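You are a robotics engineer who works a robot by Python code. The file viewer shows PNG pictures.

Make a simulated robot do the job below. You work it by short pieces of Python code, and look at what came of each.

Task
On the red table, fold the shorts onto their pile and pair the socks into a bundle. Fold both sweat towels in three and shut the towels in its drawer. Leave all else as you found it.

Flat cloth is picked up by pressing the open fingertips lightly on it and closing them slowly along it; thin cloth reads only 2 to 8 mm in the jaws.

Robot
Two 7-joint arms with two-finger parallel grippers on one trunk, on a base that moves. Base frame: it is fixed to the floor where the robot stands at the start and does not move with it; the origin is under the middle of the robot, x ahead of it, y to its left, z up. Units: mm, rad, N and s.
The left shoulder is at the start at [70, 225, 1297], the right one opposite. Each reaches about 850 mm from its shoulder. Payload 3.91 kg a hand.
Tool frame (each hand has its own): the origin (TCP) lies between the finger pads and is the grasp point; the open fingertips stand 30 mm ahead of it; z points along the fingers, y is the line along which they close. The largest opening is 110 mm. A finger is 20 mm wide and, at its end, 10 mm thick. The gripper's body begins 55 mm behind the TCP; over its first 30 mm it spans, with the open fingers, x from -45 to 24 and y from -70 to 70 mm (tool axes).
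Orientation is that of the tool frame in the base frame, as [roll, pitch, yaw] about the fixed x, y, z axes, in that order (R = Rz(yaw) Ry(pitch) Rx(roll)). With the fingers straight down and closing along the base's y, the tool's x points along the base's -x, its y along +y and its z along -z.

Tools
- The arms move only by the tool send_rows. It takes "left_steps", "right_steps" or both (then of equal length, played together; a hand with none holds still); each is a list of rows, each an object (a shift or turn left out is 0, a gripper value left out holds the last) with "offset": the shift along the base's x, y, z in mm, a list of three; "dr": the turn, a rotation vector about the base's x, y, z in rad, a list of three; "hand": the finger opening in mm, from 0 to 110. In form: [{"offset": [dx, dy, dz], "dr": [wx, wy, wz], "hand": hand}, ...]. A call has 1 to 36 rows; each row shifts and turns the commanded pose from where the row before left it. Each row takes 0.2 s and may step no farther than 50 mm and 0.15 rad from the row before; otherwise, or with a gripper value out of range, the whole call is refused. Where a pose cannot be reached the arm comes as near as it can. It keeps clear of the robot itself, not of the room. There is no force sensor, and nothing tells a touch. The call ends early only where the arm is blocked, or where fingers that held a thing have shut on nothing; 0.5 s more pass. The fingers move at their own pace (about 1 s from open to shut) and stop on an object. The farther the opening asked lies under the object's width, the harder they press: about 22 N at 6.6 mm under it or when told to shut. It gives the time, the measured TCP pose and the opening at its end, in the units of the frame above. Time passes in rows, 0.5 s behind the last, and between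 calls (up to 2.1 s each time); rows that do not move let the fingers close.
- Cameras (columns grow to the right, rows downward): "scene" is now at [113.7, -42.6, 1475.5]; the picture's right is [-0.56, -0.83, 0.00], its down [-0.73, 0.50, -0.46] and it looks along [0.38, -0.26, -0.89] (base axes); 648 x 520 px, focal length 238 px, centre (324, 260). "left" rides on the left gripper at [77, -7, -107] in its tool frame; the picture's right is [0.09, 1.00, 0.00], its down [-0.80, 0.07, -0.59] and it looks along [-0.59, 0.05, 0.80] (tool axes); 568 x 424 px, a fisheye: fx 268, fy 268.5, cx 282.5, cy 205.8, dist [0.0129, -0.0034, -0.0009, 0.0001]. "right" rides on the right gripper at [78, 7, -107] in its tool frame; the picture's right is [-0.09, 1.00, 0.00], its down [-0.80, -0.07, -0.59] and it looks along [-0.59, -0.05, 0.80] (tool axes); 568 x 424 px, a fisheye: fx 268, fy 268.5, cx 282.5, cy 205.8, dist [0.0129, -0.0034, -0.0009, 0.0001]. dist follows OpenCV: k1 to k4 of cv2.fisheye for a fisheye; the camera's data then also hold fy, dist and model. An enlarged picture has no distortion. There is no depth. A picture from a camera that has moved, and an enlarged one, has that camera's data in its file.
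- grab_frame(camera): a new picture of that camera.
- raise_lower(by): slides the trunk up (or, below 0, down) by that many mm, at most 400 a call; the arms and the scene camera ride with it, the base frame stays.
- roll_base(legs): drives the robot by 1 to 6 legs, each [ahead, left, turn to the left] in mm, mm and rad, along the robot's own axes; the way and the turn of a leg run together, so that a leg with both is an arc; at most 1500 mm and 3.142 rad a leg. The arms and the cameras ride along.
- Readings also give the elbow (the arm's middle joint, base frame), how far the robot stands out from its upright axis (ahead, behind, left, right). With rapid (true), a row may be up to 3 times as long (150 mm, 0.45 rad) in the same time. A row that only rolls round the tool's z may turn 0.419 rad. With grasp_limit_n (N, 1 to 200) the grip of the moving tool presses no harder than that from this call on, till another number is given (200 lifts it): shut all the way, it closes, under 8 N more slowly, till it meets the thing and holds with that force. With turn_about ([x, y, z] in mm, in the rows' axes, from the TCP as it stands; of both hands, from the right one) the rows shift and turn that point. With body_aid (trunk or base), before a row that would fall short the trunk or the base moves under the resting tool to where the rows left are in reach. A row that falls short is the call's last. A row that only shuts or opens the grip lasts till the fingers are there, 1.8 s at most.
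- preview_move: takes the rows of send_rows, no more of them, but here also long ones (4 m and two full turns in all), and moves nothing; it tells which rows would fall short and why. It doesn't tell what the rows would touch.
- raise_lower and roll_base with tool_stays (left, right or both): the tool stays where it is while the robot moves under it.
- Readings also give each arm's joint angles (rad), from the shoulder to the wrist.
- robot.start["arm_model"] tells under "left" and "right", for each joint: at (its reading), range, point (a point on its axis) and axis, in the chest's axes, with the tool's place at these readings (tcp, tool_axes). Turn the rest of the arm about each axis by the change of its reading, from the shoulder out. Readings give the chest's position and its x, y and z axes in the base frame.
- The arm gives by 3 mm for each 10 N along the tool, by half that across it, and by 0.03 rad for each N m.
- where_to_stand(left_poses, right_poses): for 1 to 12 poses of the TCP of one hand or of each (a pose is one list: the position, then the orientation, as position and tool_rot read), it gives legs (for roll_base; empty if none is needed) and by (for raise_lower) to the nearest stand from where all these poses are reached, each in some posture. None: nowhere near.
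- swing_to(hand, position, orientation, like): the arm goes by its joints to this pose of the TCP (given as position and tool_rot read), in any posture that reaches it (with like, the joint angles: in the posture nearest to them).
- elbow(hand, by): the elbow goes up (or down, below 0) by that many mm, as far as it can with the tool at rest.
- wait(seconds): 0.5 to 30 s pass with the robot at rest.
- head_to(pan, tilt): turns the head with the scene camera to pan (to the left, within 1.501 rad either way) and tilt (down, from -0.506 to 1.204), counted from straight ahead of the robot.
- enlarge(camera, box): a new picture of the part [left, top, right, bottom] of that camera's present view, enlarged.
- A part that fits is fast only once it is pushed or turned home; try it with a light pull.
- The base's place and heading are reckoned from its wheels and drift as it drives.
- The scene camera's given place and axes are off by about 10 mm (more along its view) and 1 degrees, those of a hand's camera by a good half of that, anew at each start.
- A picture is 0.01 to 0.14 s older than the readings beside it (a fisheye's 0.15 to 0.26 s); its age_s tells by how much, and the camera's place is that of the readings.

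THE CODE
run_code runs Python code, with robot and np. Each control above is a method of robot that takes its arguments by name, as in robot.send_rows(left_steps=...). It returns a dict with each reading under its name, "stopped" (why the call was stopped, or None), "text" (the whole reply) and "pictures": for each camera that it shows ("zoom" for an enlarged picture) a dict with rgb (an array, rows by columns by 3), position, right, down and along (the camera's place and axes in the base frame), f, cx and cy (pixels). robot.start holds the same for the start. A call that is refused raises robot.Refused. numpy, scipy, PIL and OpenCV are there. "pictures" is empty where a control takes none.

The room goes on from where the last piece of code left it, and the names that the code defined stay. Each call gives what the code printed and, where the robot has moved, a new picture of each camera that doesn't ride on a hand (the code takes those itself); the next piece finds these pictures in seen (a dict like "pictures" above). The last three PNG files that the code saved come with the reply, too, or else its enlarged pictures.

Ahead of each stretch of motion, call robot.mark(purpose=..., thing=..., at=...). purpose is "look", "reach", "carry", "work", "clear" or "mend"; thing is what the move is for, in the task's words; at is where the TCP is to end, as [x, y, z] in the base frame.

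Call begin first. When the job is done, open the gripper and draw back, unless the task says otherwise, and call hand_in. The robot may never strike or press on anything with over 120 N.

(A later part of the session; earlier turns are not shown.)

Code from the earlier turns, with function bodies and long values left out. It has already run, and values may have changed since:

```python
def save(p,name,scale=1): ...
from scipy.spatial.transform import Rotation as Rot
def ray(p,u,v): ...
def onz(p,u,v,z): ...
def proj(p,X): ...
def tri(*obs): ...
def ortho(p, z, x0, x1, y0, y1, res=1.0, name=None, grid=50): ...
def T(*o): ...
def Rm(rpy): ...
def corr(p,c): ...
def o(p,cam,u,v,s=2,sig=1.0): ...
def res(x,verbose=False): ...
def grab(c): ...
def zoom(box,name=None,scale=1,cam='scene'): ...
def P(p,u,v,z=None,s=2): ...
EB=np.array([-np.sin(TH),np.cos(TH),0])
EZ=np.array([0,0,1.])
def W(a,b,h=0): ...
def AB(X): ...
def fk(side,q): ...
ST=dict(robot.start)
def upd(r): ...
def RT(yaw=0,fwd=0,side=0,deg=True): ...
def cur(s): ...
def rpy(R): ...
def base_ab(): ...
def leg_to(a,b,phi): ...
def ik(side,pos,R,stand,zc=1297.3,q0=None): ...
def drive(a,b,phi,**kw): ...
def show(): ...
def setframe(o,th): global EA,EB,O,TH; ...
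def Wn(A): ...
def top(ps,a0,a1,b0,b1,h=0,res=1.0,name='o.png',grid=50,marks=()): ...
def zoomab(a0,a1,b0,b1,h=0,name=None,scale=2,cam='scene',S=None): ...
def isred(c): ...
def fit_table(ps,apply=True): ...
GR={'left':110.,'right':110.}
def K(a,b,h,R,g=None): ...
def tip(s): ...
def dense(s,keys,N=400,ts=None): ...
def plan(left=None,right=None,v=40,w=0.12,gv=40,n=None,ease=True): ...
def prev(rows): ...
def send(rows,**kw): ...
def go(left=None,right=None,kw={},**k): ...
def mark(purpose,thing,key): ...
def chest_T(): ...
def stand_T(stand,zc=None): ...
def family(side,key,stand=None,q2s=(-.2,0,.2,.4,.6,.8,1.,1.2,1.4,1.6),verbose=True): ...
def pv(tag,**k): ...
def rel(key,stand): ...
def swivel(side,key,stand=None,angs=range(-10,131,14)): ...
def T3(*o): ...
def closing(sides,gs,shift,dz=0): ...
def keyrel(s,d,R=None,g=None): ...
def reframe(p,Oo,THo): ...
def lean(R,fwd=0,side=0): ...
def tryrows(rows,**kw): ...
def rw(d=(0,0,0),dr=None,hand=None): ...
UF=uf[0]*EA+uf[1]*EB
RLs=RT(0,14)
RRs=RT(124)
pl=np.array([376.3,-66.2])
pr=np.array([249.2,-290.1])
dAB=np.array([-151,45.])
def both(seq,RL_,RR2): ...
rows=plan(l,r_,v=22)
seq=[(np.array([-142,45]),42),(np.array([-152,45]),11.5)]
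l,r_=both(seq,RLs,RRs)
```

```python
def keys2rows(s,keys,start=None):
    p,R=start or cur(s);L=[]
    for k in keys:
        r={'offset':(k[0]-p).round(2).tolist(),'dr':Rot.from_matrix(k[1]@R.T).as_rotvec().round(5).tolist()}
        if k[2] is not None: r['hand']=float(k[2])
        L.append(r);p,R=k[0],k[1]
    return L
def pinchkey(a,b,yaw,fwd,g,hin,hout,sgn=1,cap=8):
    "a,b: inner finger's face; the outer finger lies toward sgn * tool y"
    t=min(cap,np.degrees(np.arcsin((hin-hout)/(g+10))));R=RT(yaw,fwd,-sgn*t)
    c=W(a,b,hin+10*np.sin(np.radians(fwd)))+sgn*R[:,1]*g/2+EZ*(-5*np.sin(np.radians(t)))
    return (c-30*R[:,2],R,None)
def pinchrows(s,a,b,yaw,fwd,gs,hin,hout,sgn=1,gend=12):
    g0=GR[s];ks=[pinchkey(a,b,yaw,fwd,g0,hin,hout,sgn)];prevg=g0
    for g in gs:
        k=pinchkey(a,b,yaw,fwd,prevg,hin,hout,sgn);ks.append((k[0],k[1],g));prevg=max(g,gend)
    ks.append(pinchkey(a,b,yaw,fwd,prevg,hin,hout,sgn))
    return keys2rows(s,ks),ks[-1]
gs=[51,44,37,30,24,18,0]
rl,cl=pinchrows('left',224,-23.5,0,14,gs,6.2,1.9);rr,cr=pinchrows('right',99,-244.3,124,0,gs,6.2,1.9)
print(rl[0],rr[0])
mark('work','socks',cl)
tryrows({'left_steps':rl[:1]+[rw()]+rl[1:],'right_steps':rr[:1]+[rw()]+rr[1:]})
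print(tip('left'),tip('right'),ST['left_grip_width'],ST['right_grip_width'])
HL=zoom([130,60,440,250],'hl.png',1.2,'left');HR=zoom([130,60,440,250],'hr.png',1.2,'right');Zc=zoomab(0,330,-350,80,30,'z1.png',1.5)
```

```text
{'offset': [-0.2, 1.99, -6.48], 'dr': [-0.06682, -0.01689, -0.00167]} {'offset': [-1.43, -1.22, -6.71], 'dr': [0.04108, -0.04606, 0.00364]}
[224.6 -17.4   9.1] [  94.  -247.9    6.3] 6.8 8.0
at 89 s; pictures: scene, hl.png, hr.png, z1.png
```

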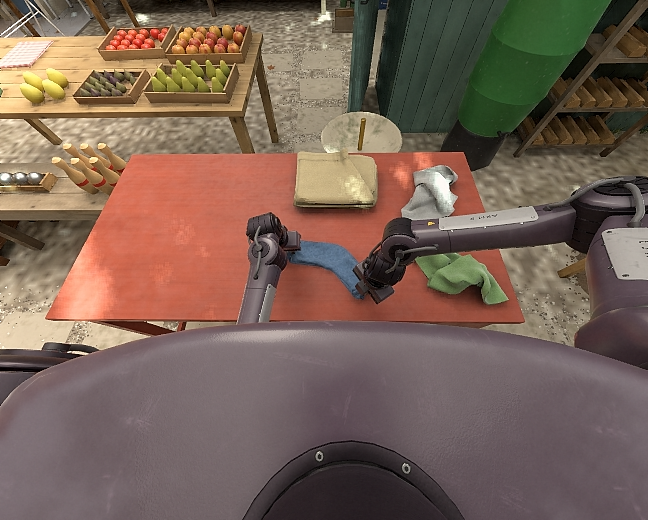

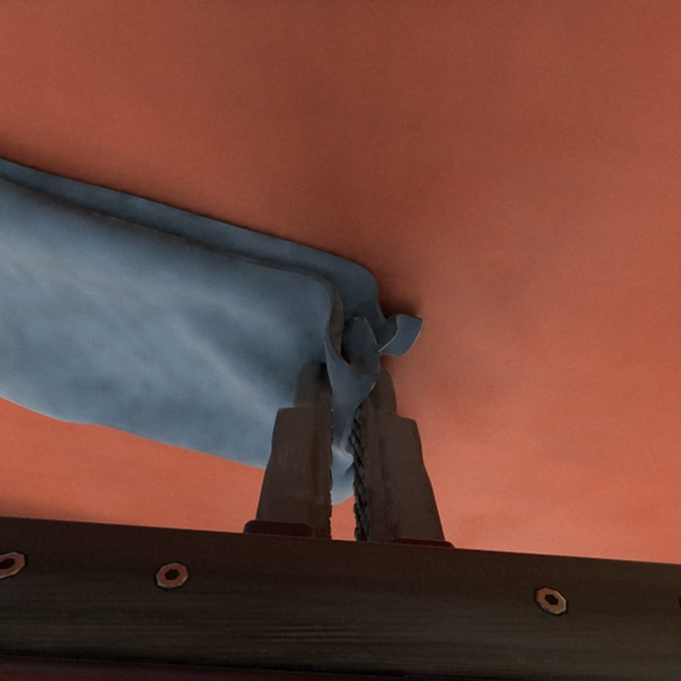

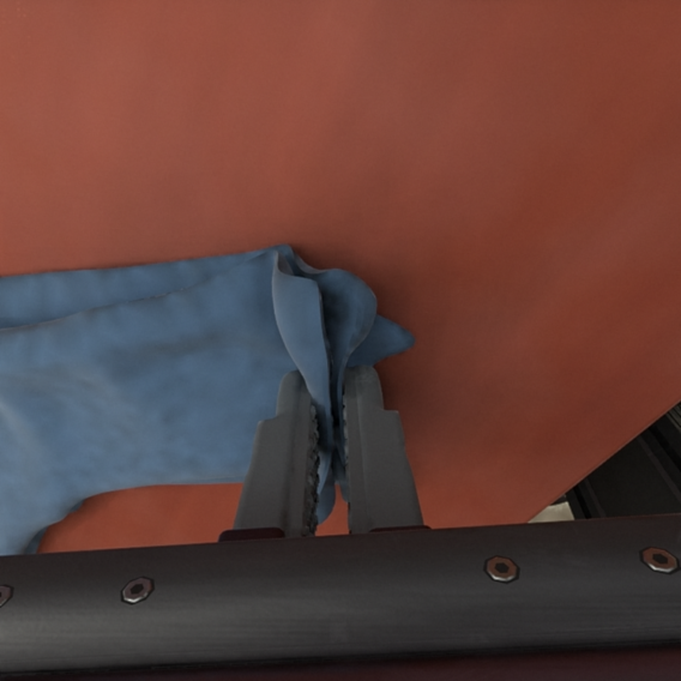

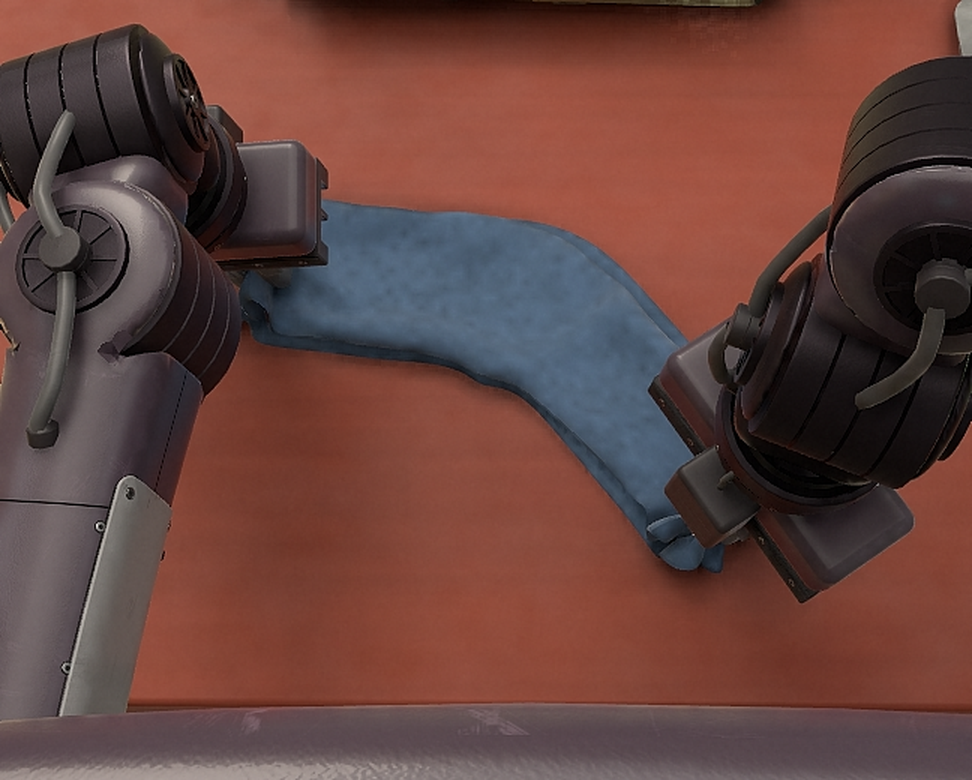

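```python
top([Zc],0,330,-350,80,h=8,res=.4,marks=[tip('left'),tip('right')])
T1=K(118,-234,48,RT(124,0,8));T2=K(160,-202,58,RT(126,0,22));T3k=K(194,-174,26,RT(128,0,38))
Lh=K(224,-20,14,RT(0,14,-24))
pv('toe',left=[K(224,-18,11,RT(0,14,-14)),K(224,-19,13,RT(0,14,-20)),Lh,Lh],right=[T1,T2,T3k,K(232,-143,28,RT(128,0,38))],v=20)
```

```text
toe 13 | right hand would fall short: row 9, 10, 11, 12, 13 (row 9: the arm can't take that pose from this posture; short by 19.0 mm and 0.07 rad; no clear posture reaches the last pose from here; it does with the base 141.0 mm ahead and 141.0 to the left; it does with the tool turned by [0.384, -0.349, 0.0] rad about the base axes; with
at 92 s; pictures: scene, o.png
```

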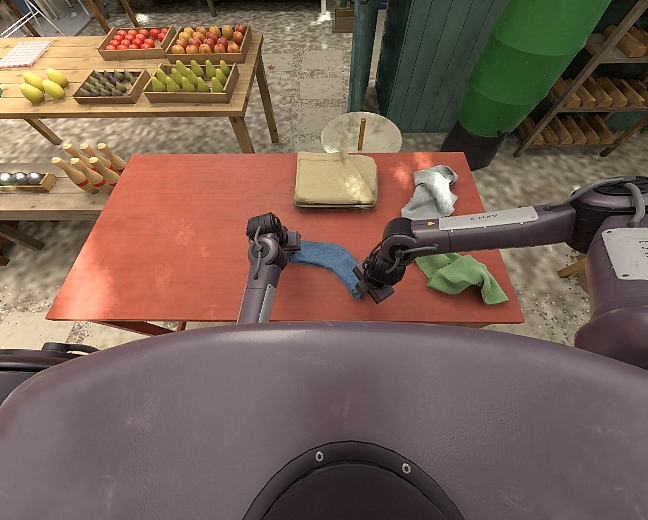

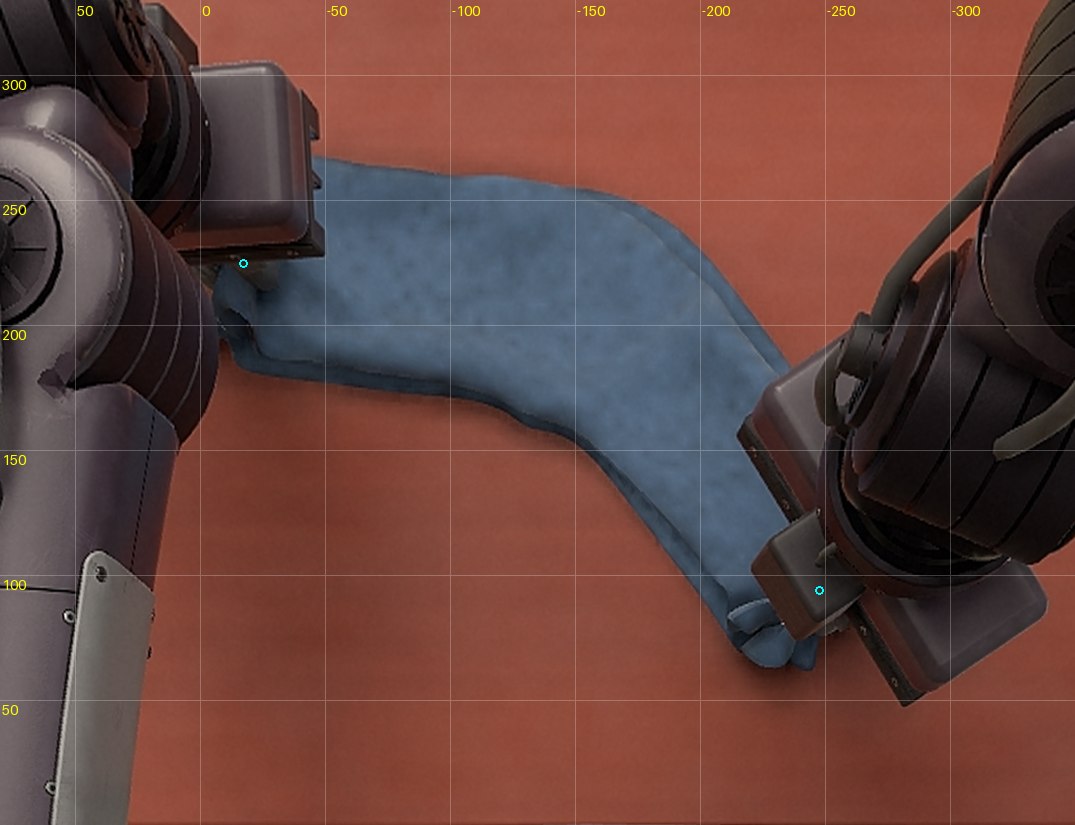

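```python
for yw,fw,sd in [(132,0,20),(135,0,26),(140,-10,28),(140,10,28),(145,0,30),(135,-20,30)]:
    pv(f'{yw} {fw} {sd}',left=[K(224,-18,11,RT(0,14,-14)),K(224,-19,13,RT(0,14,-20)),Lh,Lh],right=[K(118,-232,48,RT(124,0,2)),K(160,-196,58,RT((124+yw)/2,fw/2,sd/2)),K(194,-162,26,RT(yw,fw,sd)),K(225,-130,26,RT(yw,fw,sd))],v=20)
```

```text
132 0 20 13 | right hand would fall short: row 11, 12, 13 (row 11: the arm would meet the robot's body; short by 6.0 mm and 0.0 rad; the last pose is in reach with the trunk moved by -450.0 mm; with body_aid the robot looks for a place from which the rows are in reach)
135 0 26 13 | right hand would fall short: row 10, 11, 12, 13 (row 10: the arm can't take that pose from this posture; short by 9.0 mm and 0.035 rad; no clear posture reaches the last pose from here; it does with the base 71.0 mm ahead and 71.0 to the left; it does with the tool turned by [0.209, -0.157, 0.0] rad about the base axes; with bod
140 -10 28 13 | right hand would fall short: row 10, 11, 12, 13 (row 10: the arm can't take that pose from this posture; short by 17.0 mm and 0.087 rad; no clear posture reaches the last pose from here; it does with the base 71.0 mm ahead and 71.0 to the left; it does with the tool turned by [0.471, -0.227, 0.087] rad about the base axes; with 
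140 10 28 13 | right hand would fall short: row 10, 11, 12, 13 (row 10: the arm would meet the robot's body; short by 15.0 mm and 0.07 rad; no clear posture reaches the last pose from here; it does with the base 71.0 mm ahead and 71.0 to the left; it does with the tool turned by [0.419, -0.297, -0.087] rad about the base axes; with body_aid th
145 0 30 13 | right hand would fall short: row 10, 11, 12, 13 (row 10: the arm can't take that pose from this posture; short by 19.0 mm and 0.087 rad; no clear posture reaches the last pose from here; it does with the base 71.0 mm ahead and 71.0 to the left; it does with the tool turned by [0.471, -0.227, 0.0] rad about the base axes; with bo
135 -20 30 13 | right hand would fall short: row 9, 10, 11, 12, 13 (row 9: the arm can't take that pose from this posture; short by 10.0 mm and 0.052 rad; no clear posture reaches the last pose from here; it does with the base 0.0 mm ahead and 100.0 to the left; it does with the tool turned by [0.454, -0.209, 0.157] rad about the base axes; wit
at 96 s; pictures: scene
```

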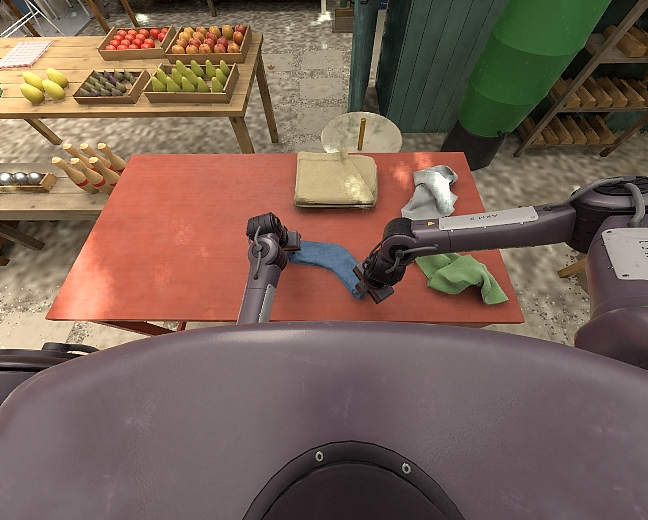

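```python
Rt=RT(130,0,15);Lh=K(224,-20,18,RT(0,14,-34))
lk=[K(224,-18,14,RT(0,14,-16)),K(224,-19,17,RT(0,14,-27)),Lh]
rk=[K(116,-233,50,RT(124,0,0)),K(158,-198,62,RT(127,0,8)),K(192,-165,30,Rt)]
pv('chk',left=lk+[Lh],right=rk+[K(228,-130,26,Rt)],v=20)
mark('work','socks',rk[-1])
if tryrows(plan(lk,rk,v=20)):
    print(tip('left'),tip('right'),ST['left_grip_width'],ST['right_grip_width'])
    HL=zoom([30,60,400,280],'hl.png',1.2,'left');HR=zoom([130,60,440,250],'hr.png',1.2,'right');Zc=zoomab(50,330,-300,40,30,'z1.png',1.5)
```

```text
chk 13 | right hand would fall short: row 13 (row 13: the arm would meet the robot's body; short by 7.0 mm and 0.0 rad; the last pose is in reach with the trunk moved by -50.0 mm; with body_aid the robot looks for a place from which the rows are in reach)
[223.6 -18.6  16. ] [ 191.6 -164.1   29. ] 6.5 8.0
at 107 s; pictures: scene, hl.png, hr.png, z1.png
```

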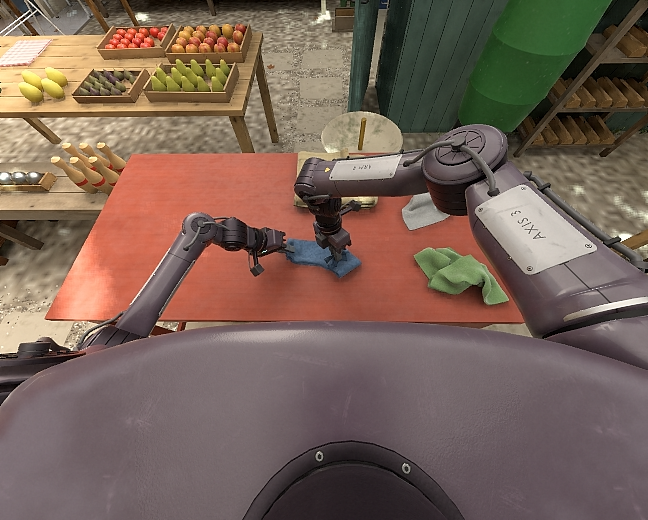

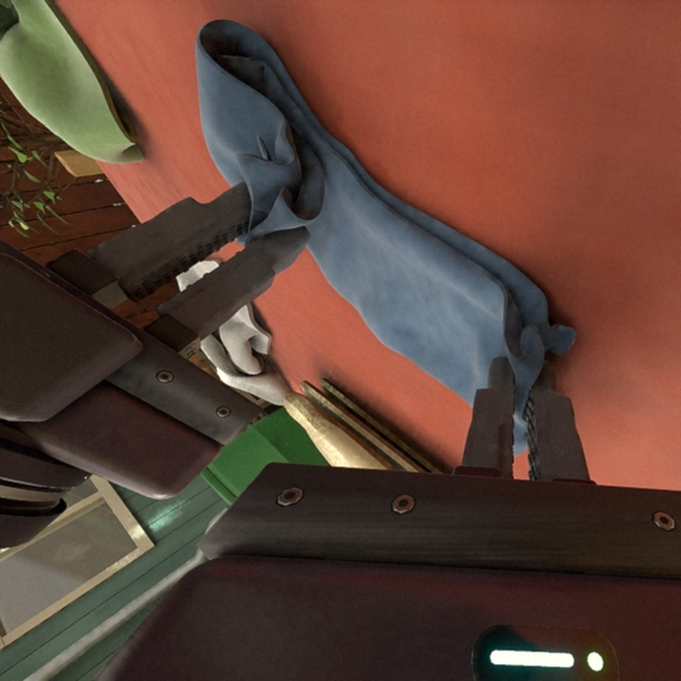

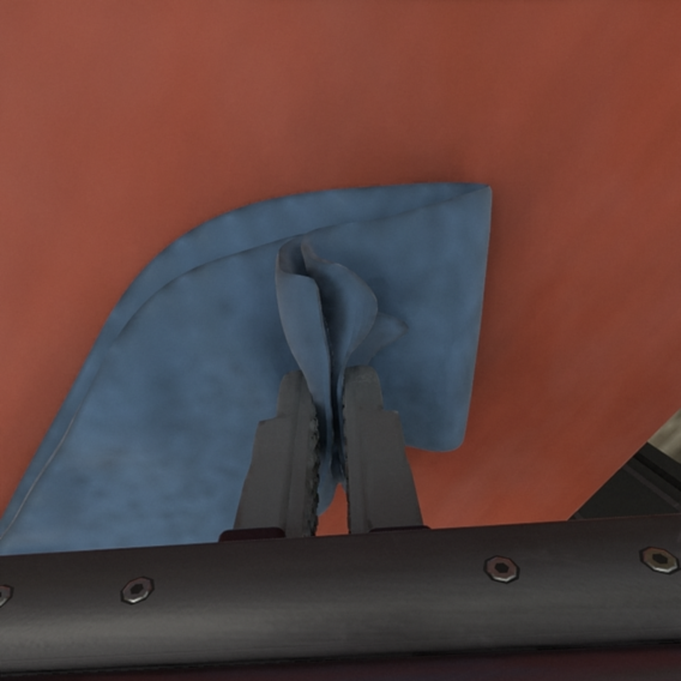

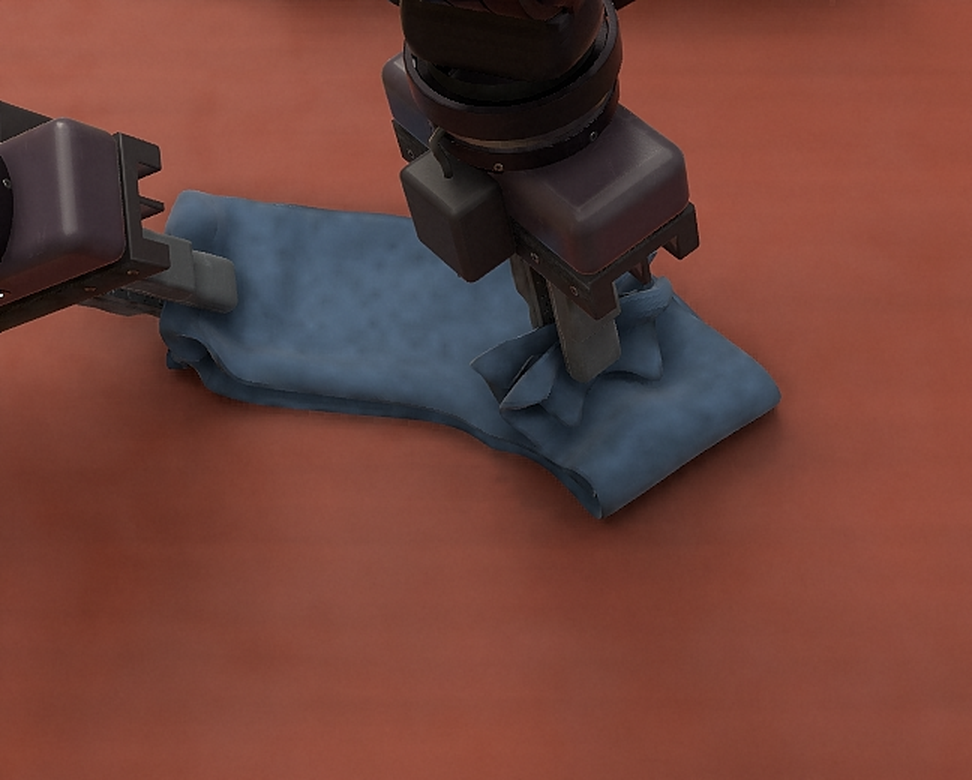

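```python
Rt2=RT(130,0,8)
rows=plan(right=[K(207,-149,24,Rt),K(228,-131,22,Rt2),K(245,-135,60,RT(125,0,0)),K(250,-260,130,lean(RT(100),15))],v=20)
rows['right_steps']=[rw(hand=22),rw(),rw()]+rows['right_steps']
mark('clear','socks',K(250,-260,130,RT(100)))
if tryrows(rows):
    HL=zoom([30,60,400,280],'hl.png',1.2,'left');Zc=zoomab(50,330,-300,40,30,'z1.png',1.5);top([Zc],50,330,-300,40,h=12,res=.4,marks=[tip('left')])
```

```text
at 112 s; pictures: scene, hl.png, z1.png, o.png
```

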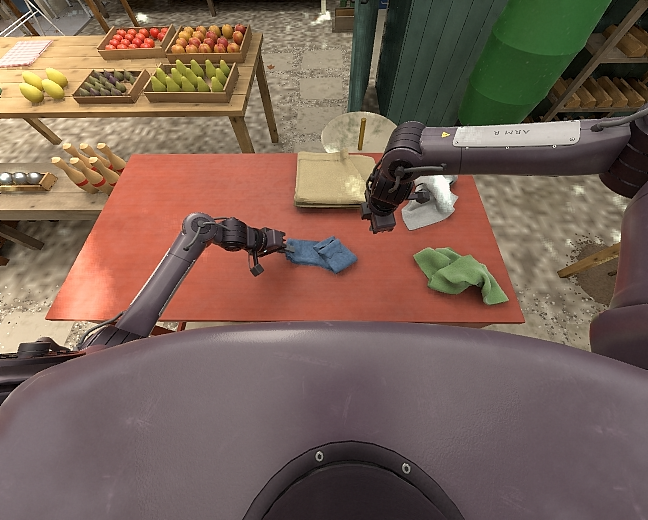

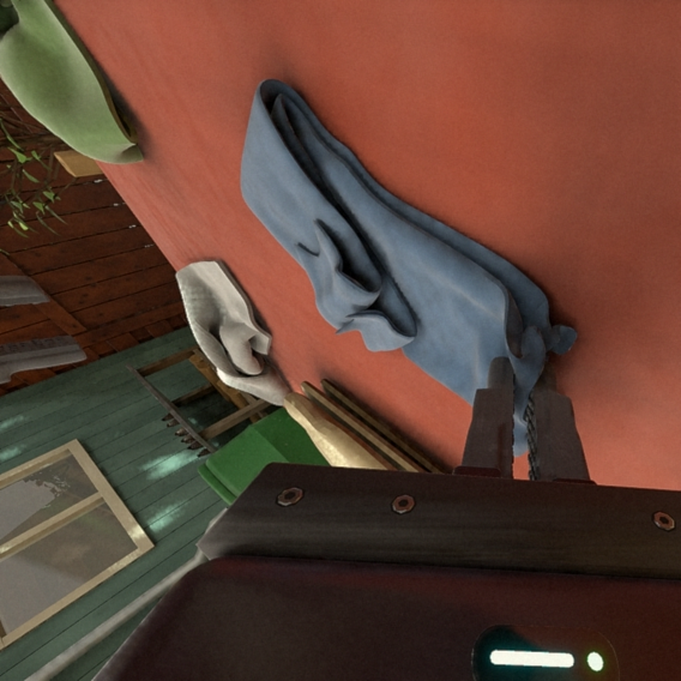

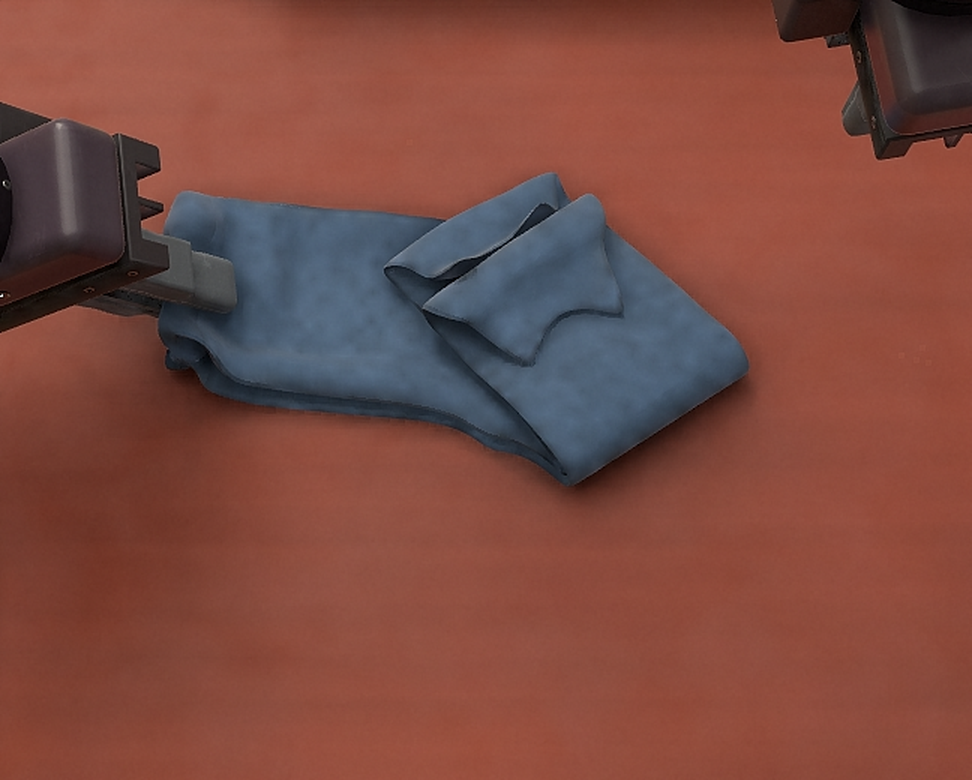

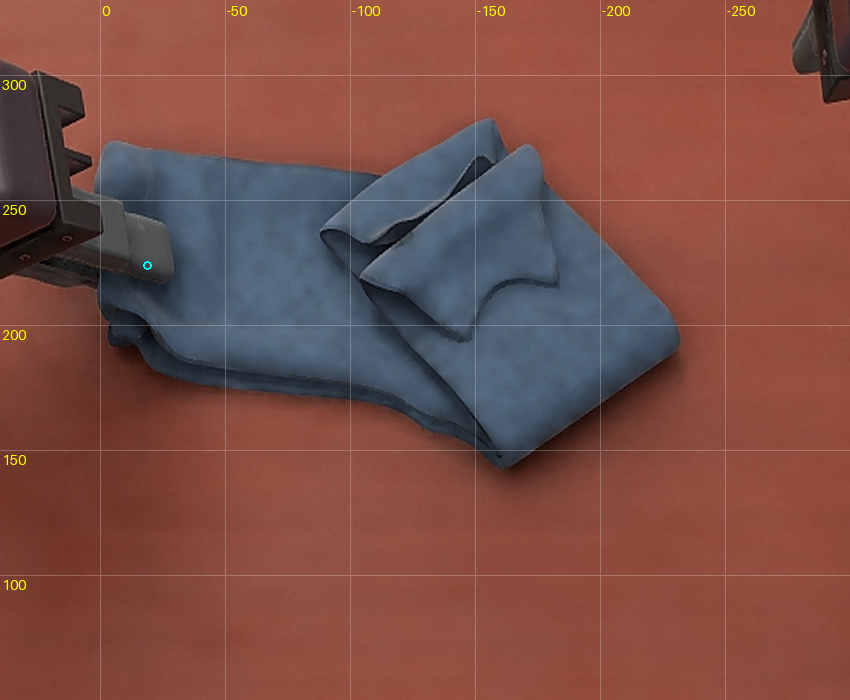

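```python
lk=[K(224,-38,62,RT(0,14,-18)),K(218,-92,96,RT(-5,16,2)),K(206,-140,76,RT(-11,16,20)),K(199,-166,46,RT(-15,14,32))]
rk=[K(262,-330,165,lean(RT(96),15)),K(275,-400,190,lean(RT(93),15)),K(285,-450,200,lean(RT(91),15)),K(290,-480,200,lean(RT(90),15))]
mark('work','socks',lk[-1])
if tryrows(plan(lk,rk,v=26)):
    print(tip('left'),ST['left_grip_width'])
    HL=zoom([130,60,440,250],'hl.png',1.2,'left');Zc=zoomab(80,330,-300,0,40,'z1.png',1.5);HR=zoom([0,0,568,424],'hr.png',1.8,'right')
```

```text
NOT RUN: left hand would fall short: row 12 (row 12: the arm would meet the robot's body; short by 7.0 mm and 0.035 rad; the last pose is in reach with the trunk moved by 50.0 mm; with body_aid the robot looks for a place from which the rows are in reach)
at 112 s; pictures: scene
```

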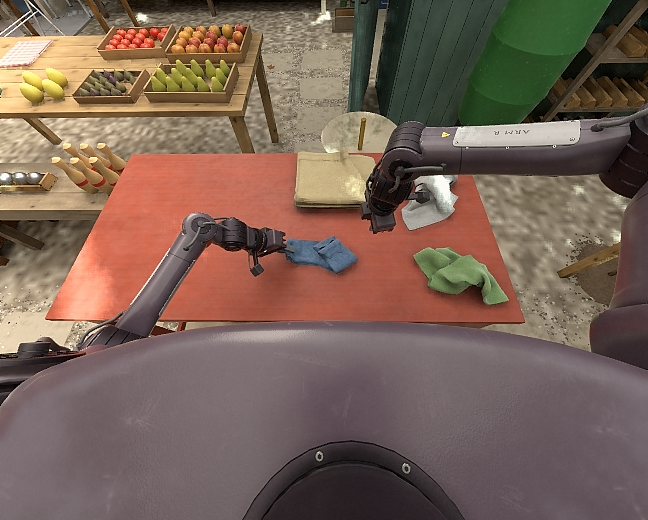

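```python
lk=[K(224,-38,62,RT(0,16,-18)),K(218,-92,96,RT(-4,20,2)),K(206,-140,76,RT(-8,22,18)),K(199,-166,46,RT(-10,24,28))]
if tryrows(plan(lk,rk,v=26)):
    print(tip('left'),ST['left_grip_width'])
    HL=zoom([130,60,440,250],'hl.png',1.2,'left');Zc=zoomab(80,330,-300,0,40,'z1.png',1.5);HR=zoom([0,0,568,424],'hr.png',1.8,'right')
```

```text
[ 198.6 -166.7   46.3] 5.7
at 115 s; pictures: scene, hl.png, z1.png, hr.png
```

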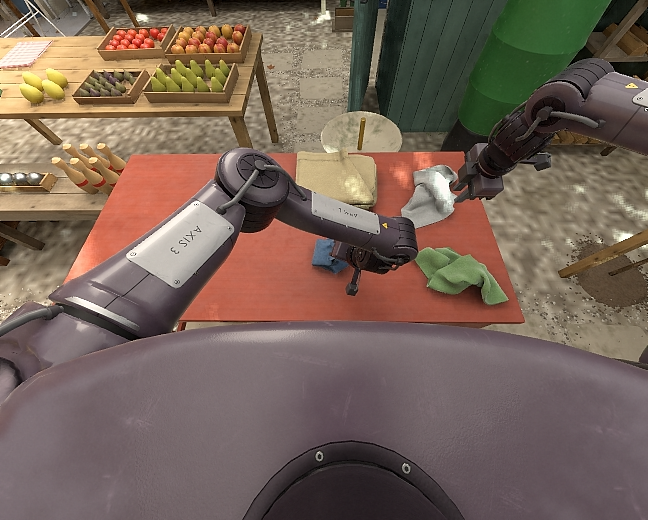

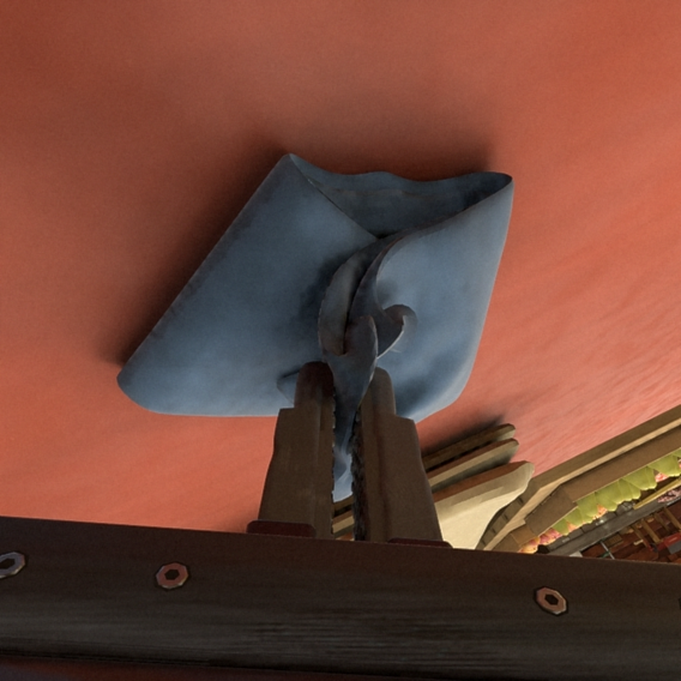

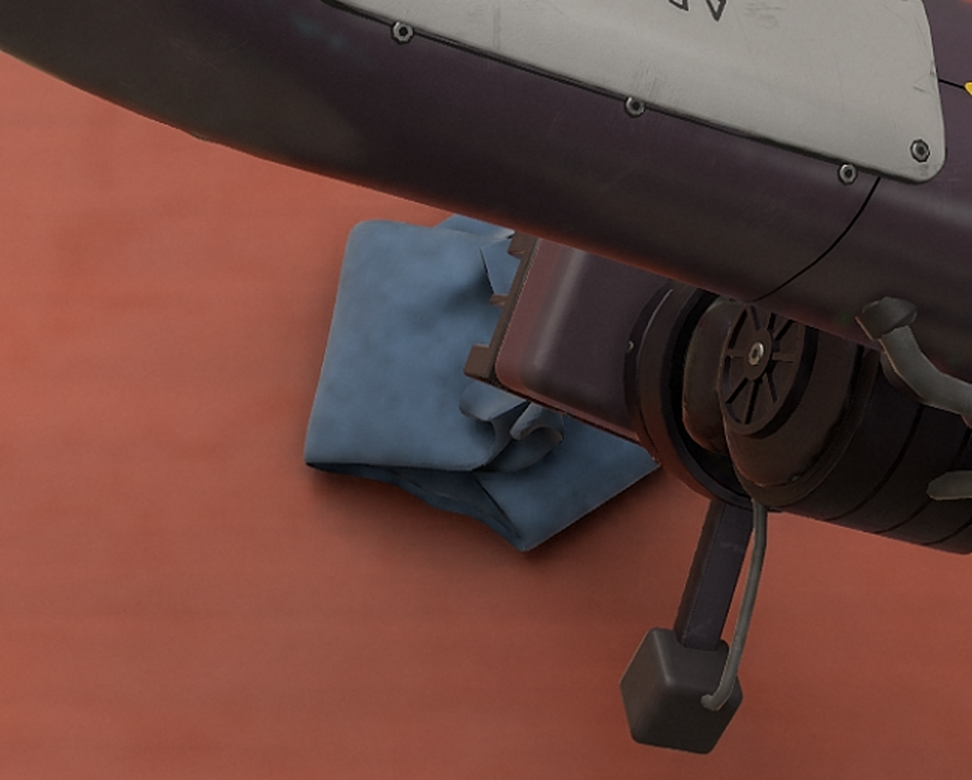

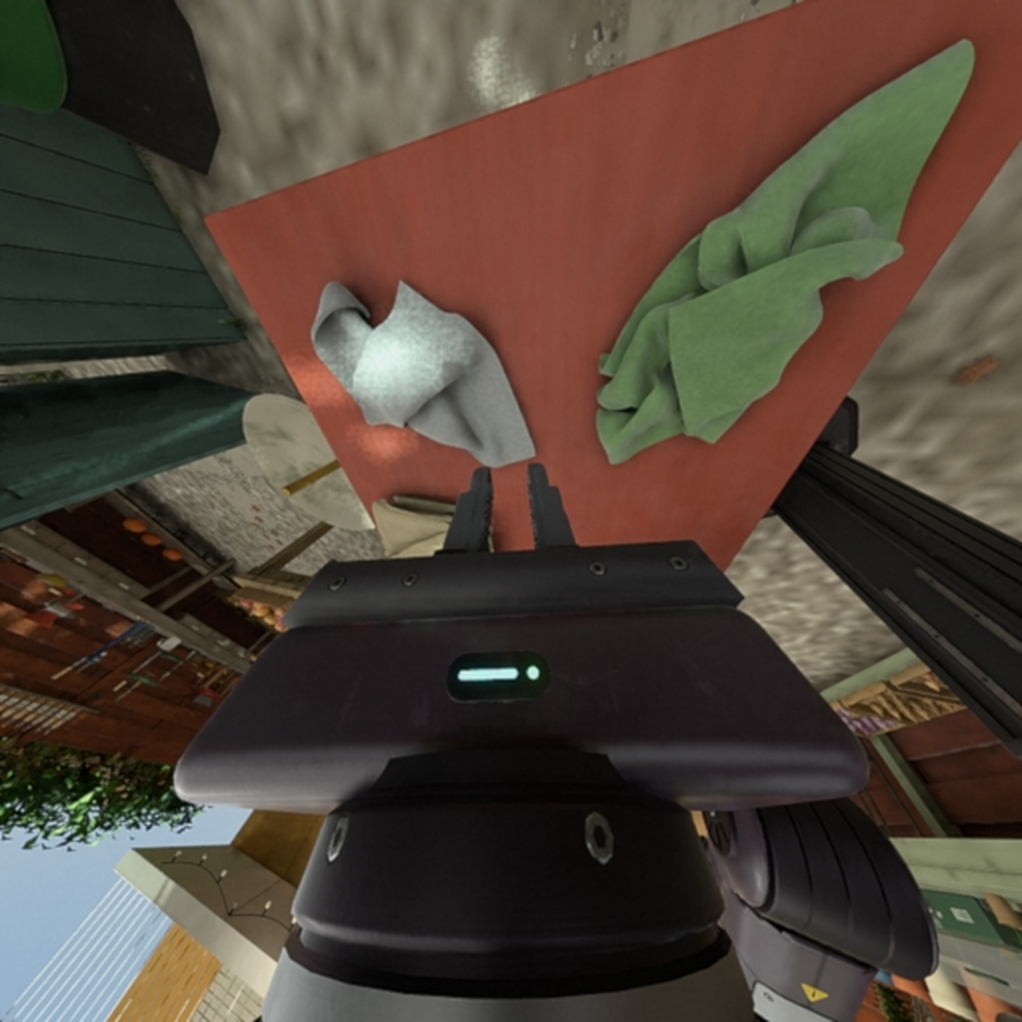

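```python
Rl=RT(-10,24,26)
rows=plan(left=[K(196,-176,37,Rl)],n=1)
tryrows(rows)
rows=plan(left=[K(192,-198,44,RT(-10,24,22)),K(190,-205,80,RT(-10,24,10)),K(200,-90,150,RT(-5,24,-5)),K(210,30,170,RT(0,24,-10))],v=32)
rows['left_steps']=[rw(hand=24),rw(),rw()]+rows['left_steps']
mark('clear','socks',K(210,30,170,RT(0,24)))
if tryrows(rows):
    show();Zc=zoomab(100,320,-280,-40,40,'z1.png',1.5);top([Zc],100,320,-280,-40,h=20,res=.3);HL=zoomab(130,300,-250,-80,40,'hl.png',1.5,'left')
```

```text
left [198.5  34.5 196.2] z [ 0.41 -0.16 -0.9 ] y [-0.    0.99 -0.17] grip 23.9 q [ 1.59  1.08 -1.82  2.16 -1.   -0.4   2.58] elb [-34.2 330.7 498. ]
right [ 282.6 -479.5  229.4] z [ 0.26 -0.   -0.97] y [-0.97 -0.   -0.26] grip 22.0 q [ 1.86  1.04 -2.    1.69 -1.17 -0.03  0.64] elb [ -30.7 -623.5  540. ]
base (array([-265.4, -148.4]), np.float64(0.2)) chest z 1296.7 t 121.7
at 122 s; pictures: scene, z1.png, o.png, hl.png
```

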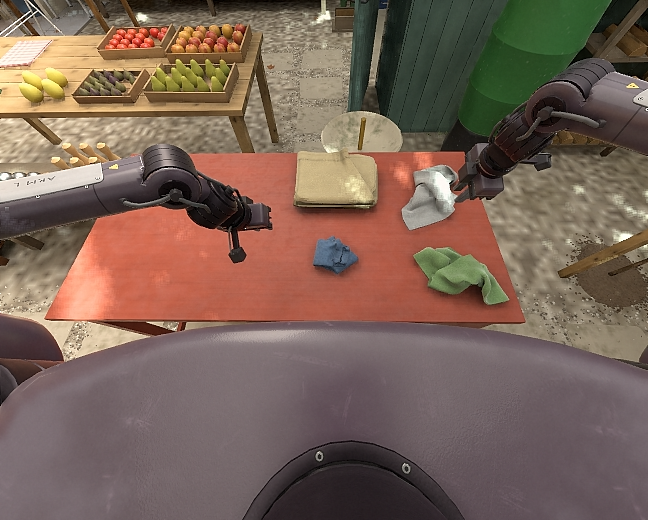

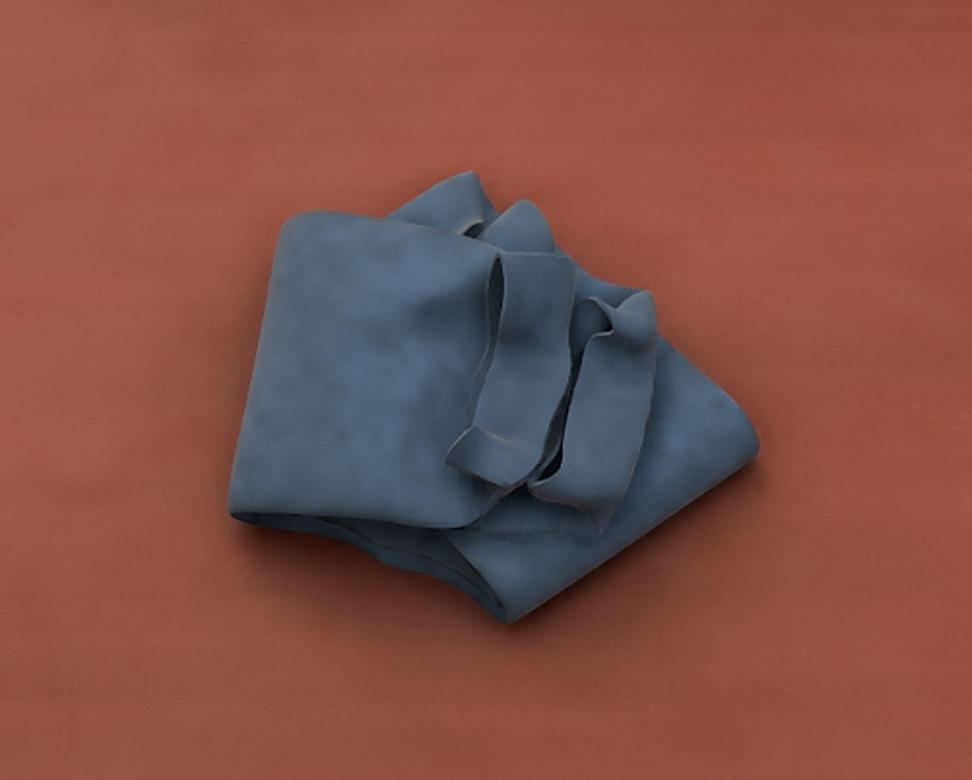

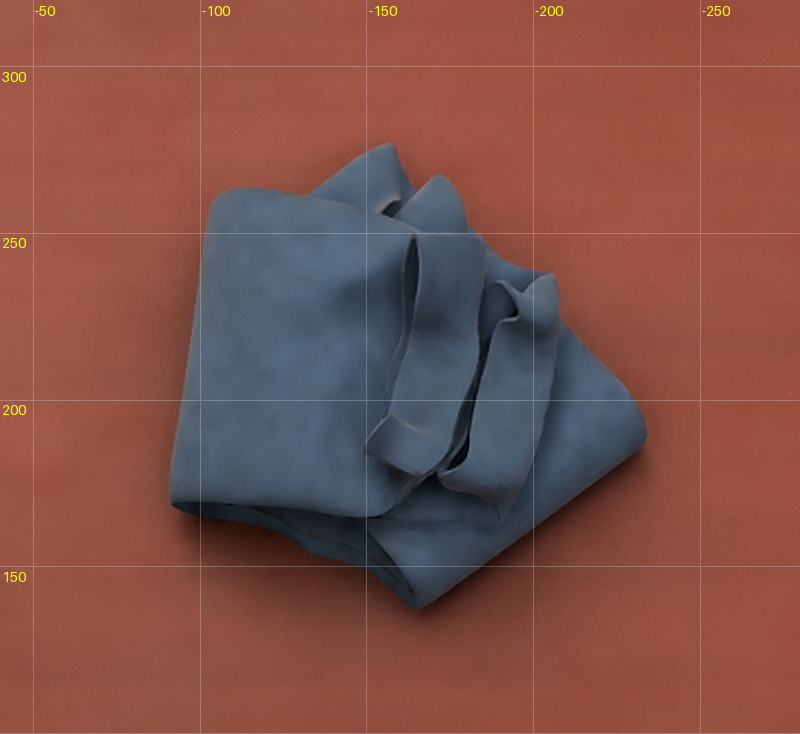

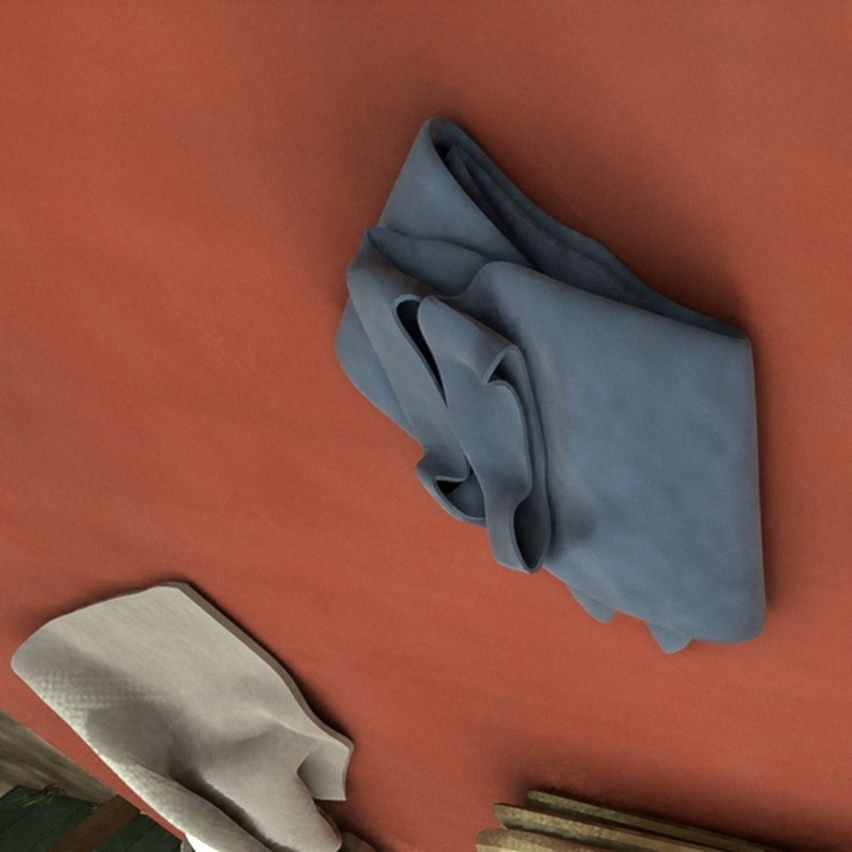

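```python
G_s=zoomab(50,290,-700,-380,40,'z1.png',2)
G_r=zoomab(60,270,-680,-400,30,'z2.png',2,'right')
G_l=zoomab(60,270,-680,-400,30,'z3.png',2,'left')
print(G_s['f'],G_r['f'],G_l['f'])
```

```text
1179.9 279.5 384.6
at 122 s; pictures: z1.png, z2.png, z3.png
```

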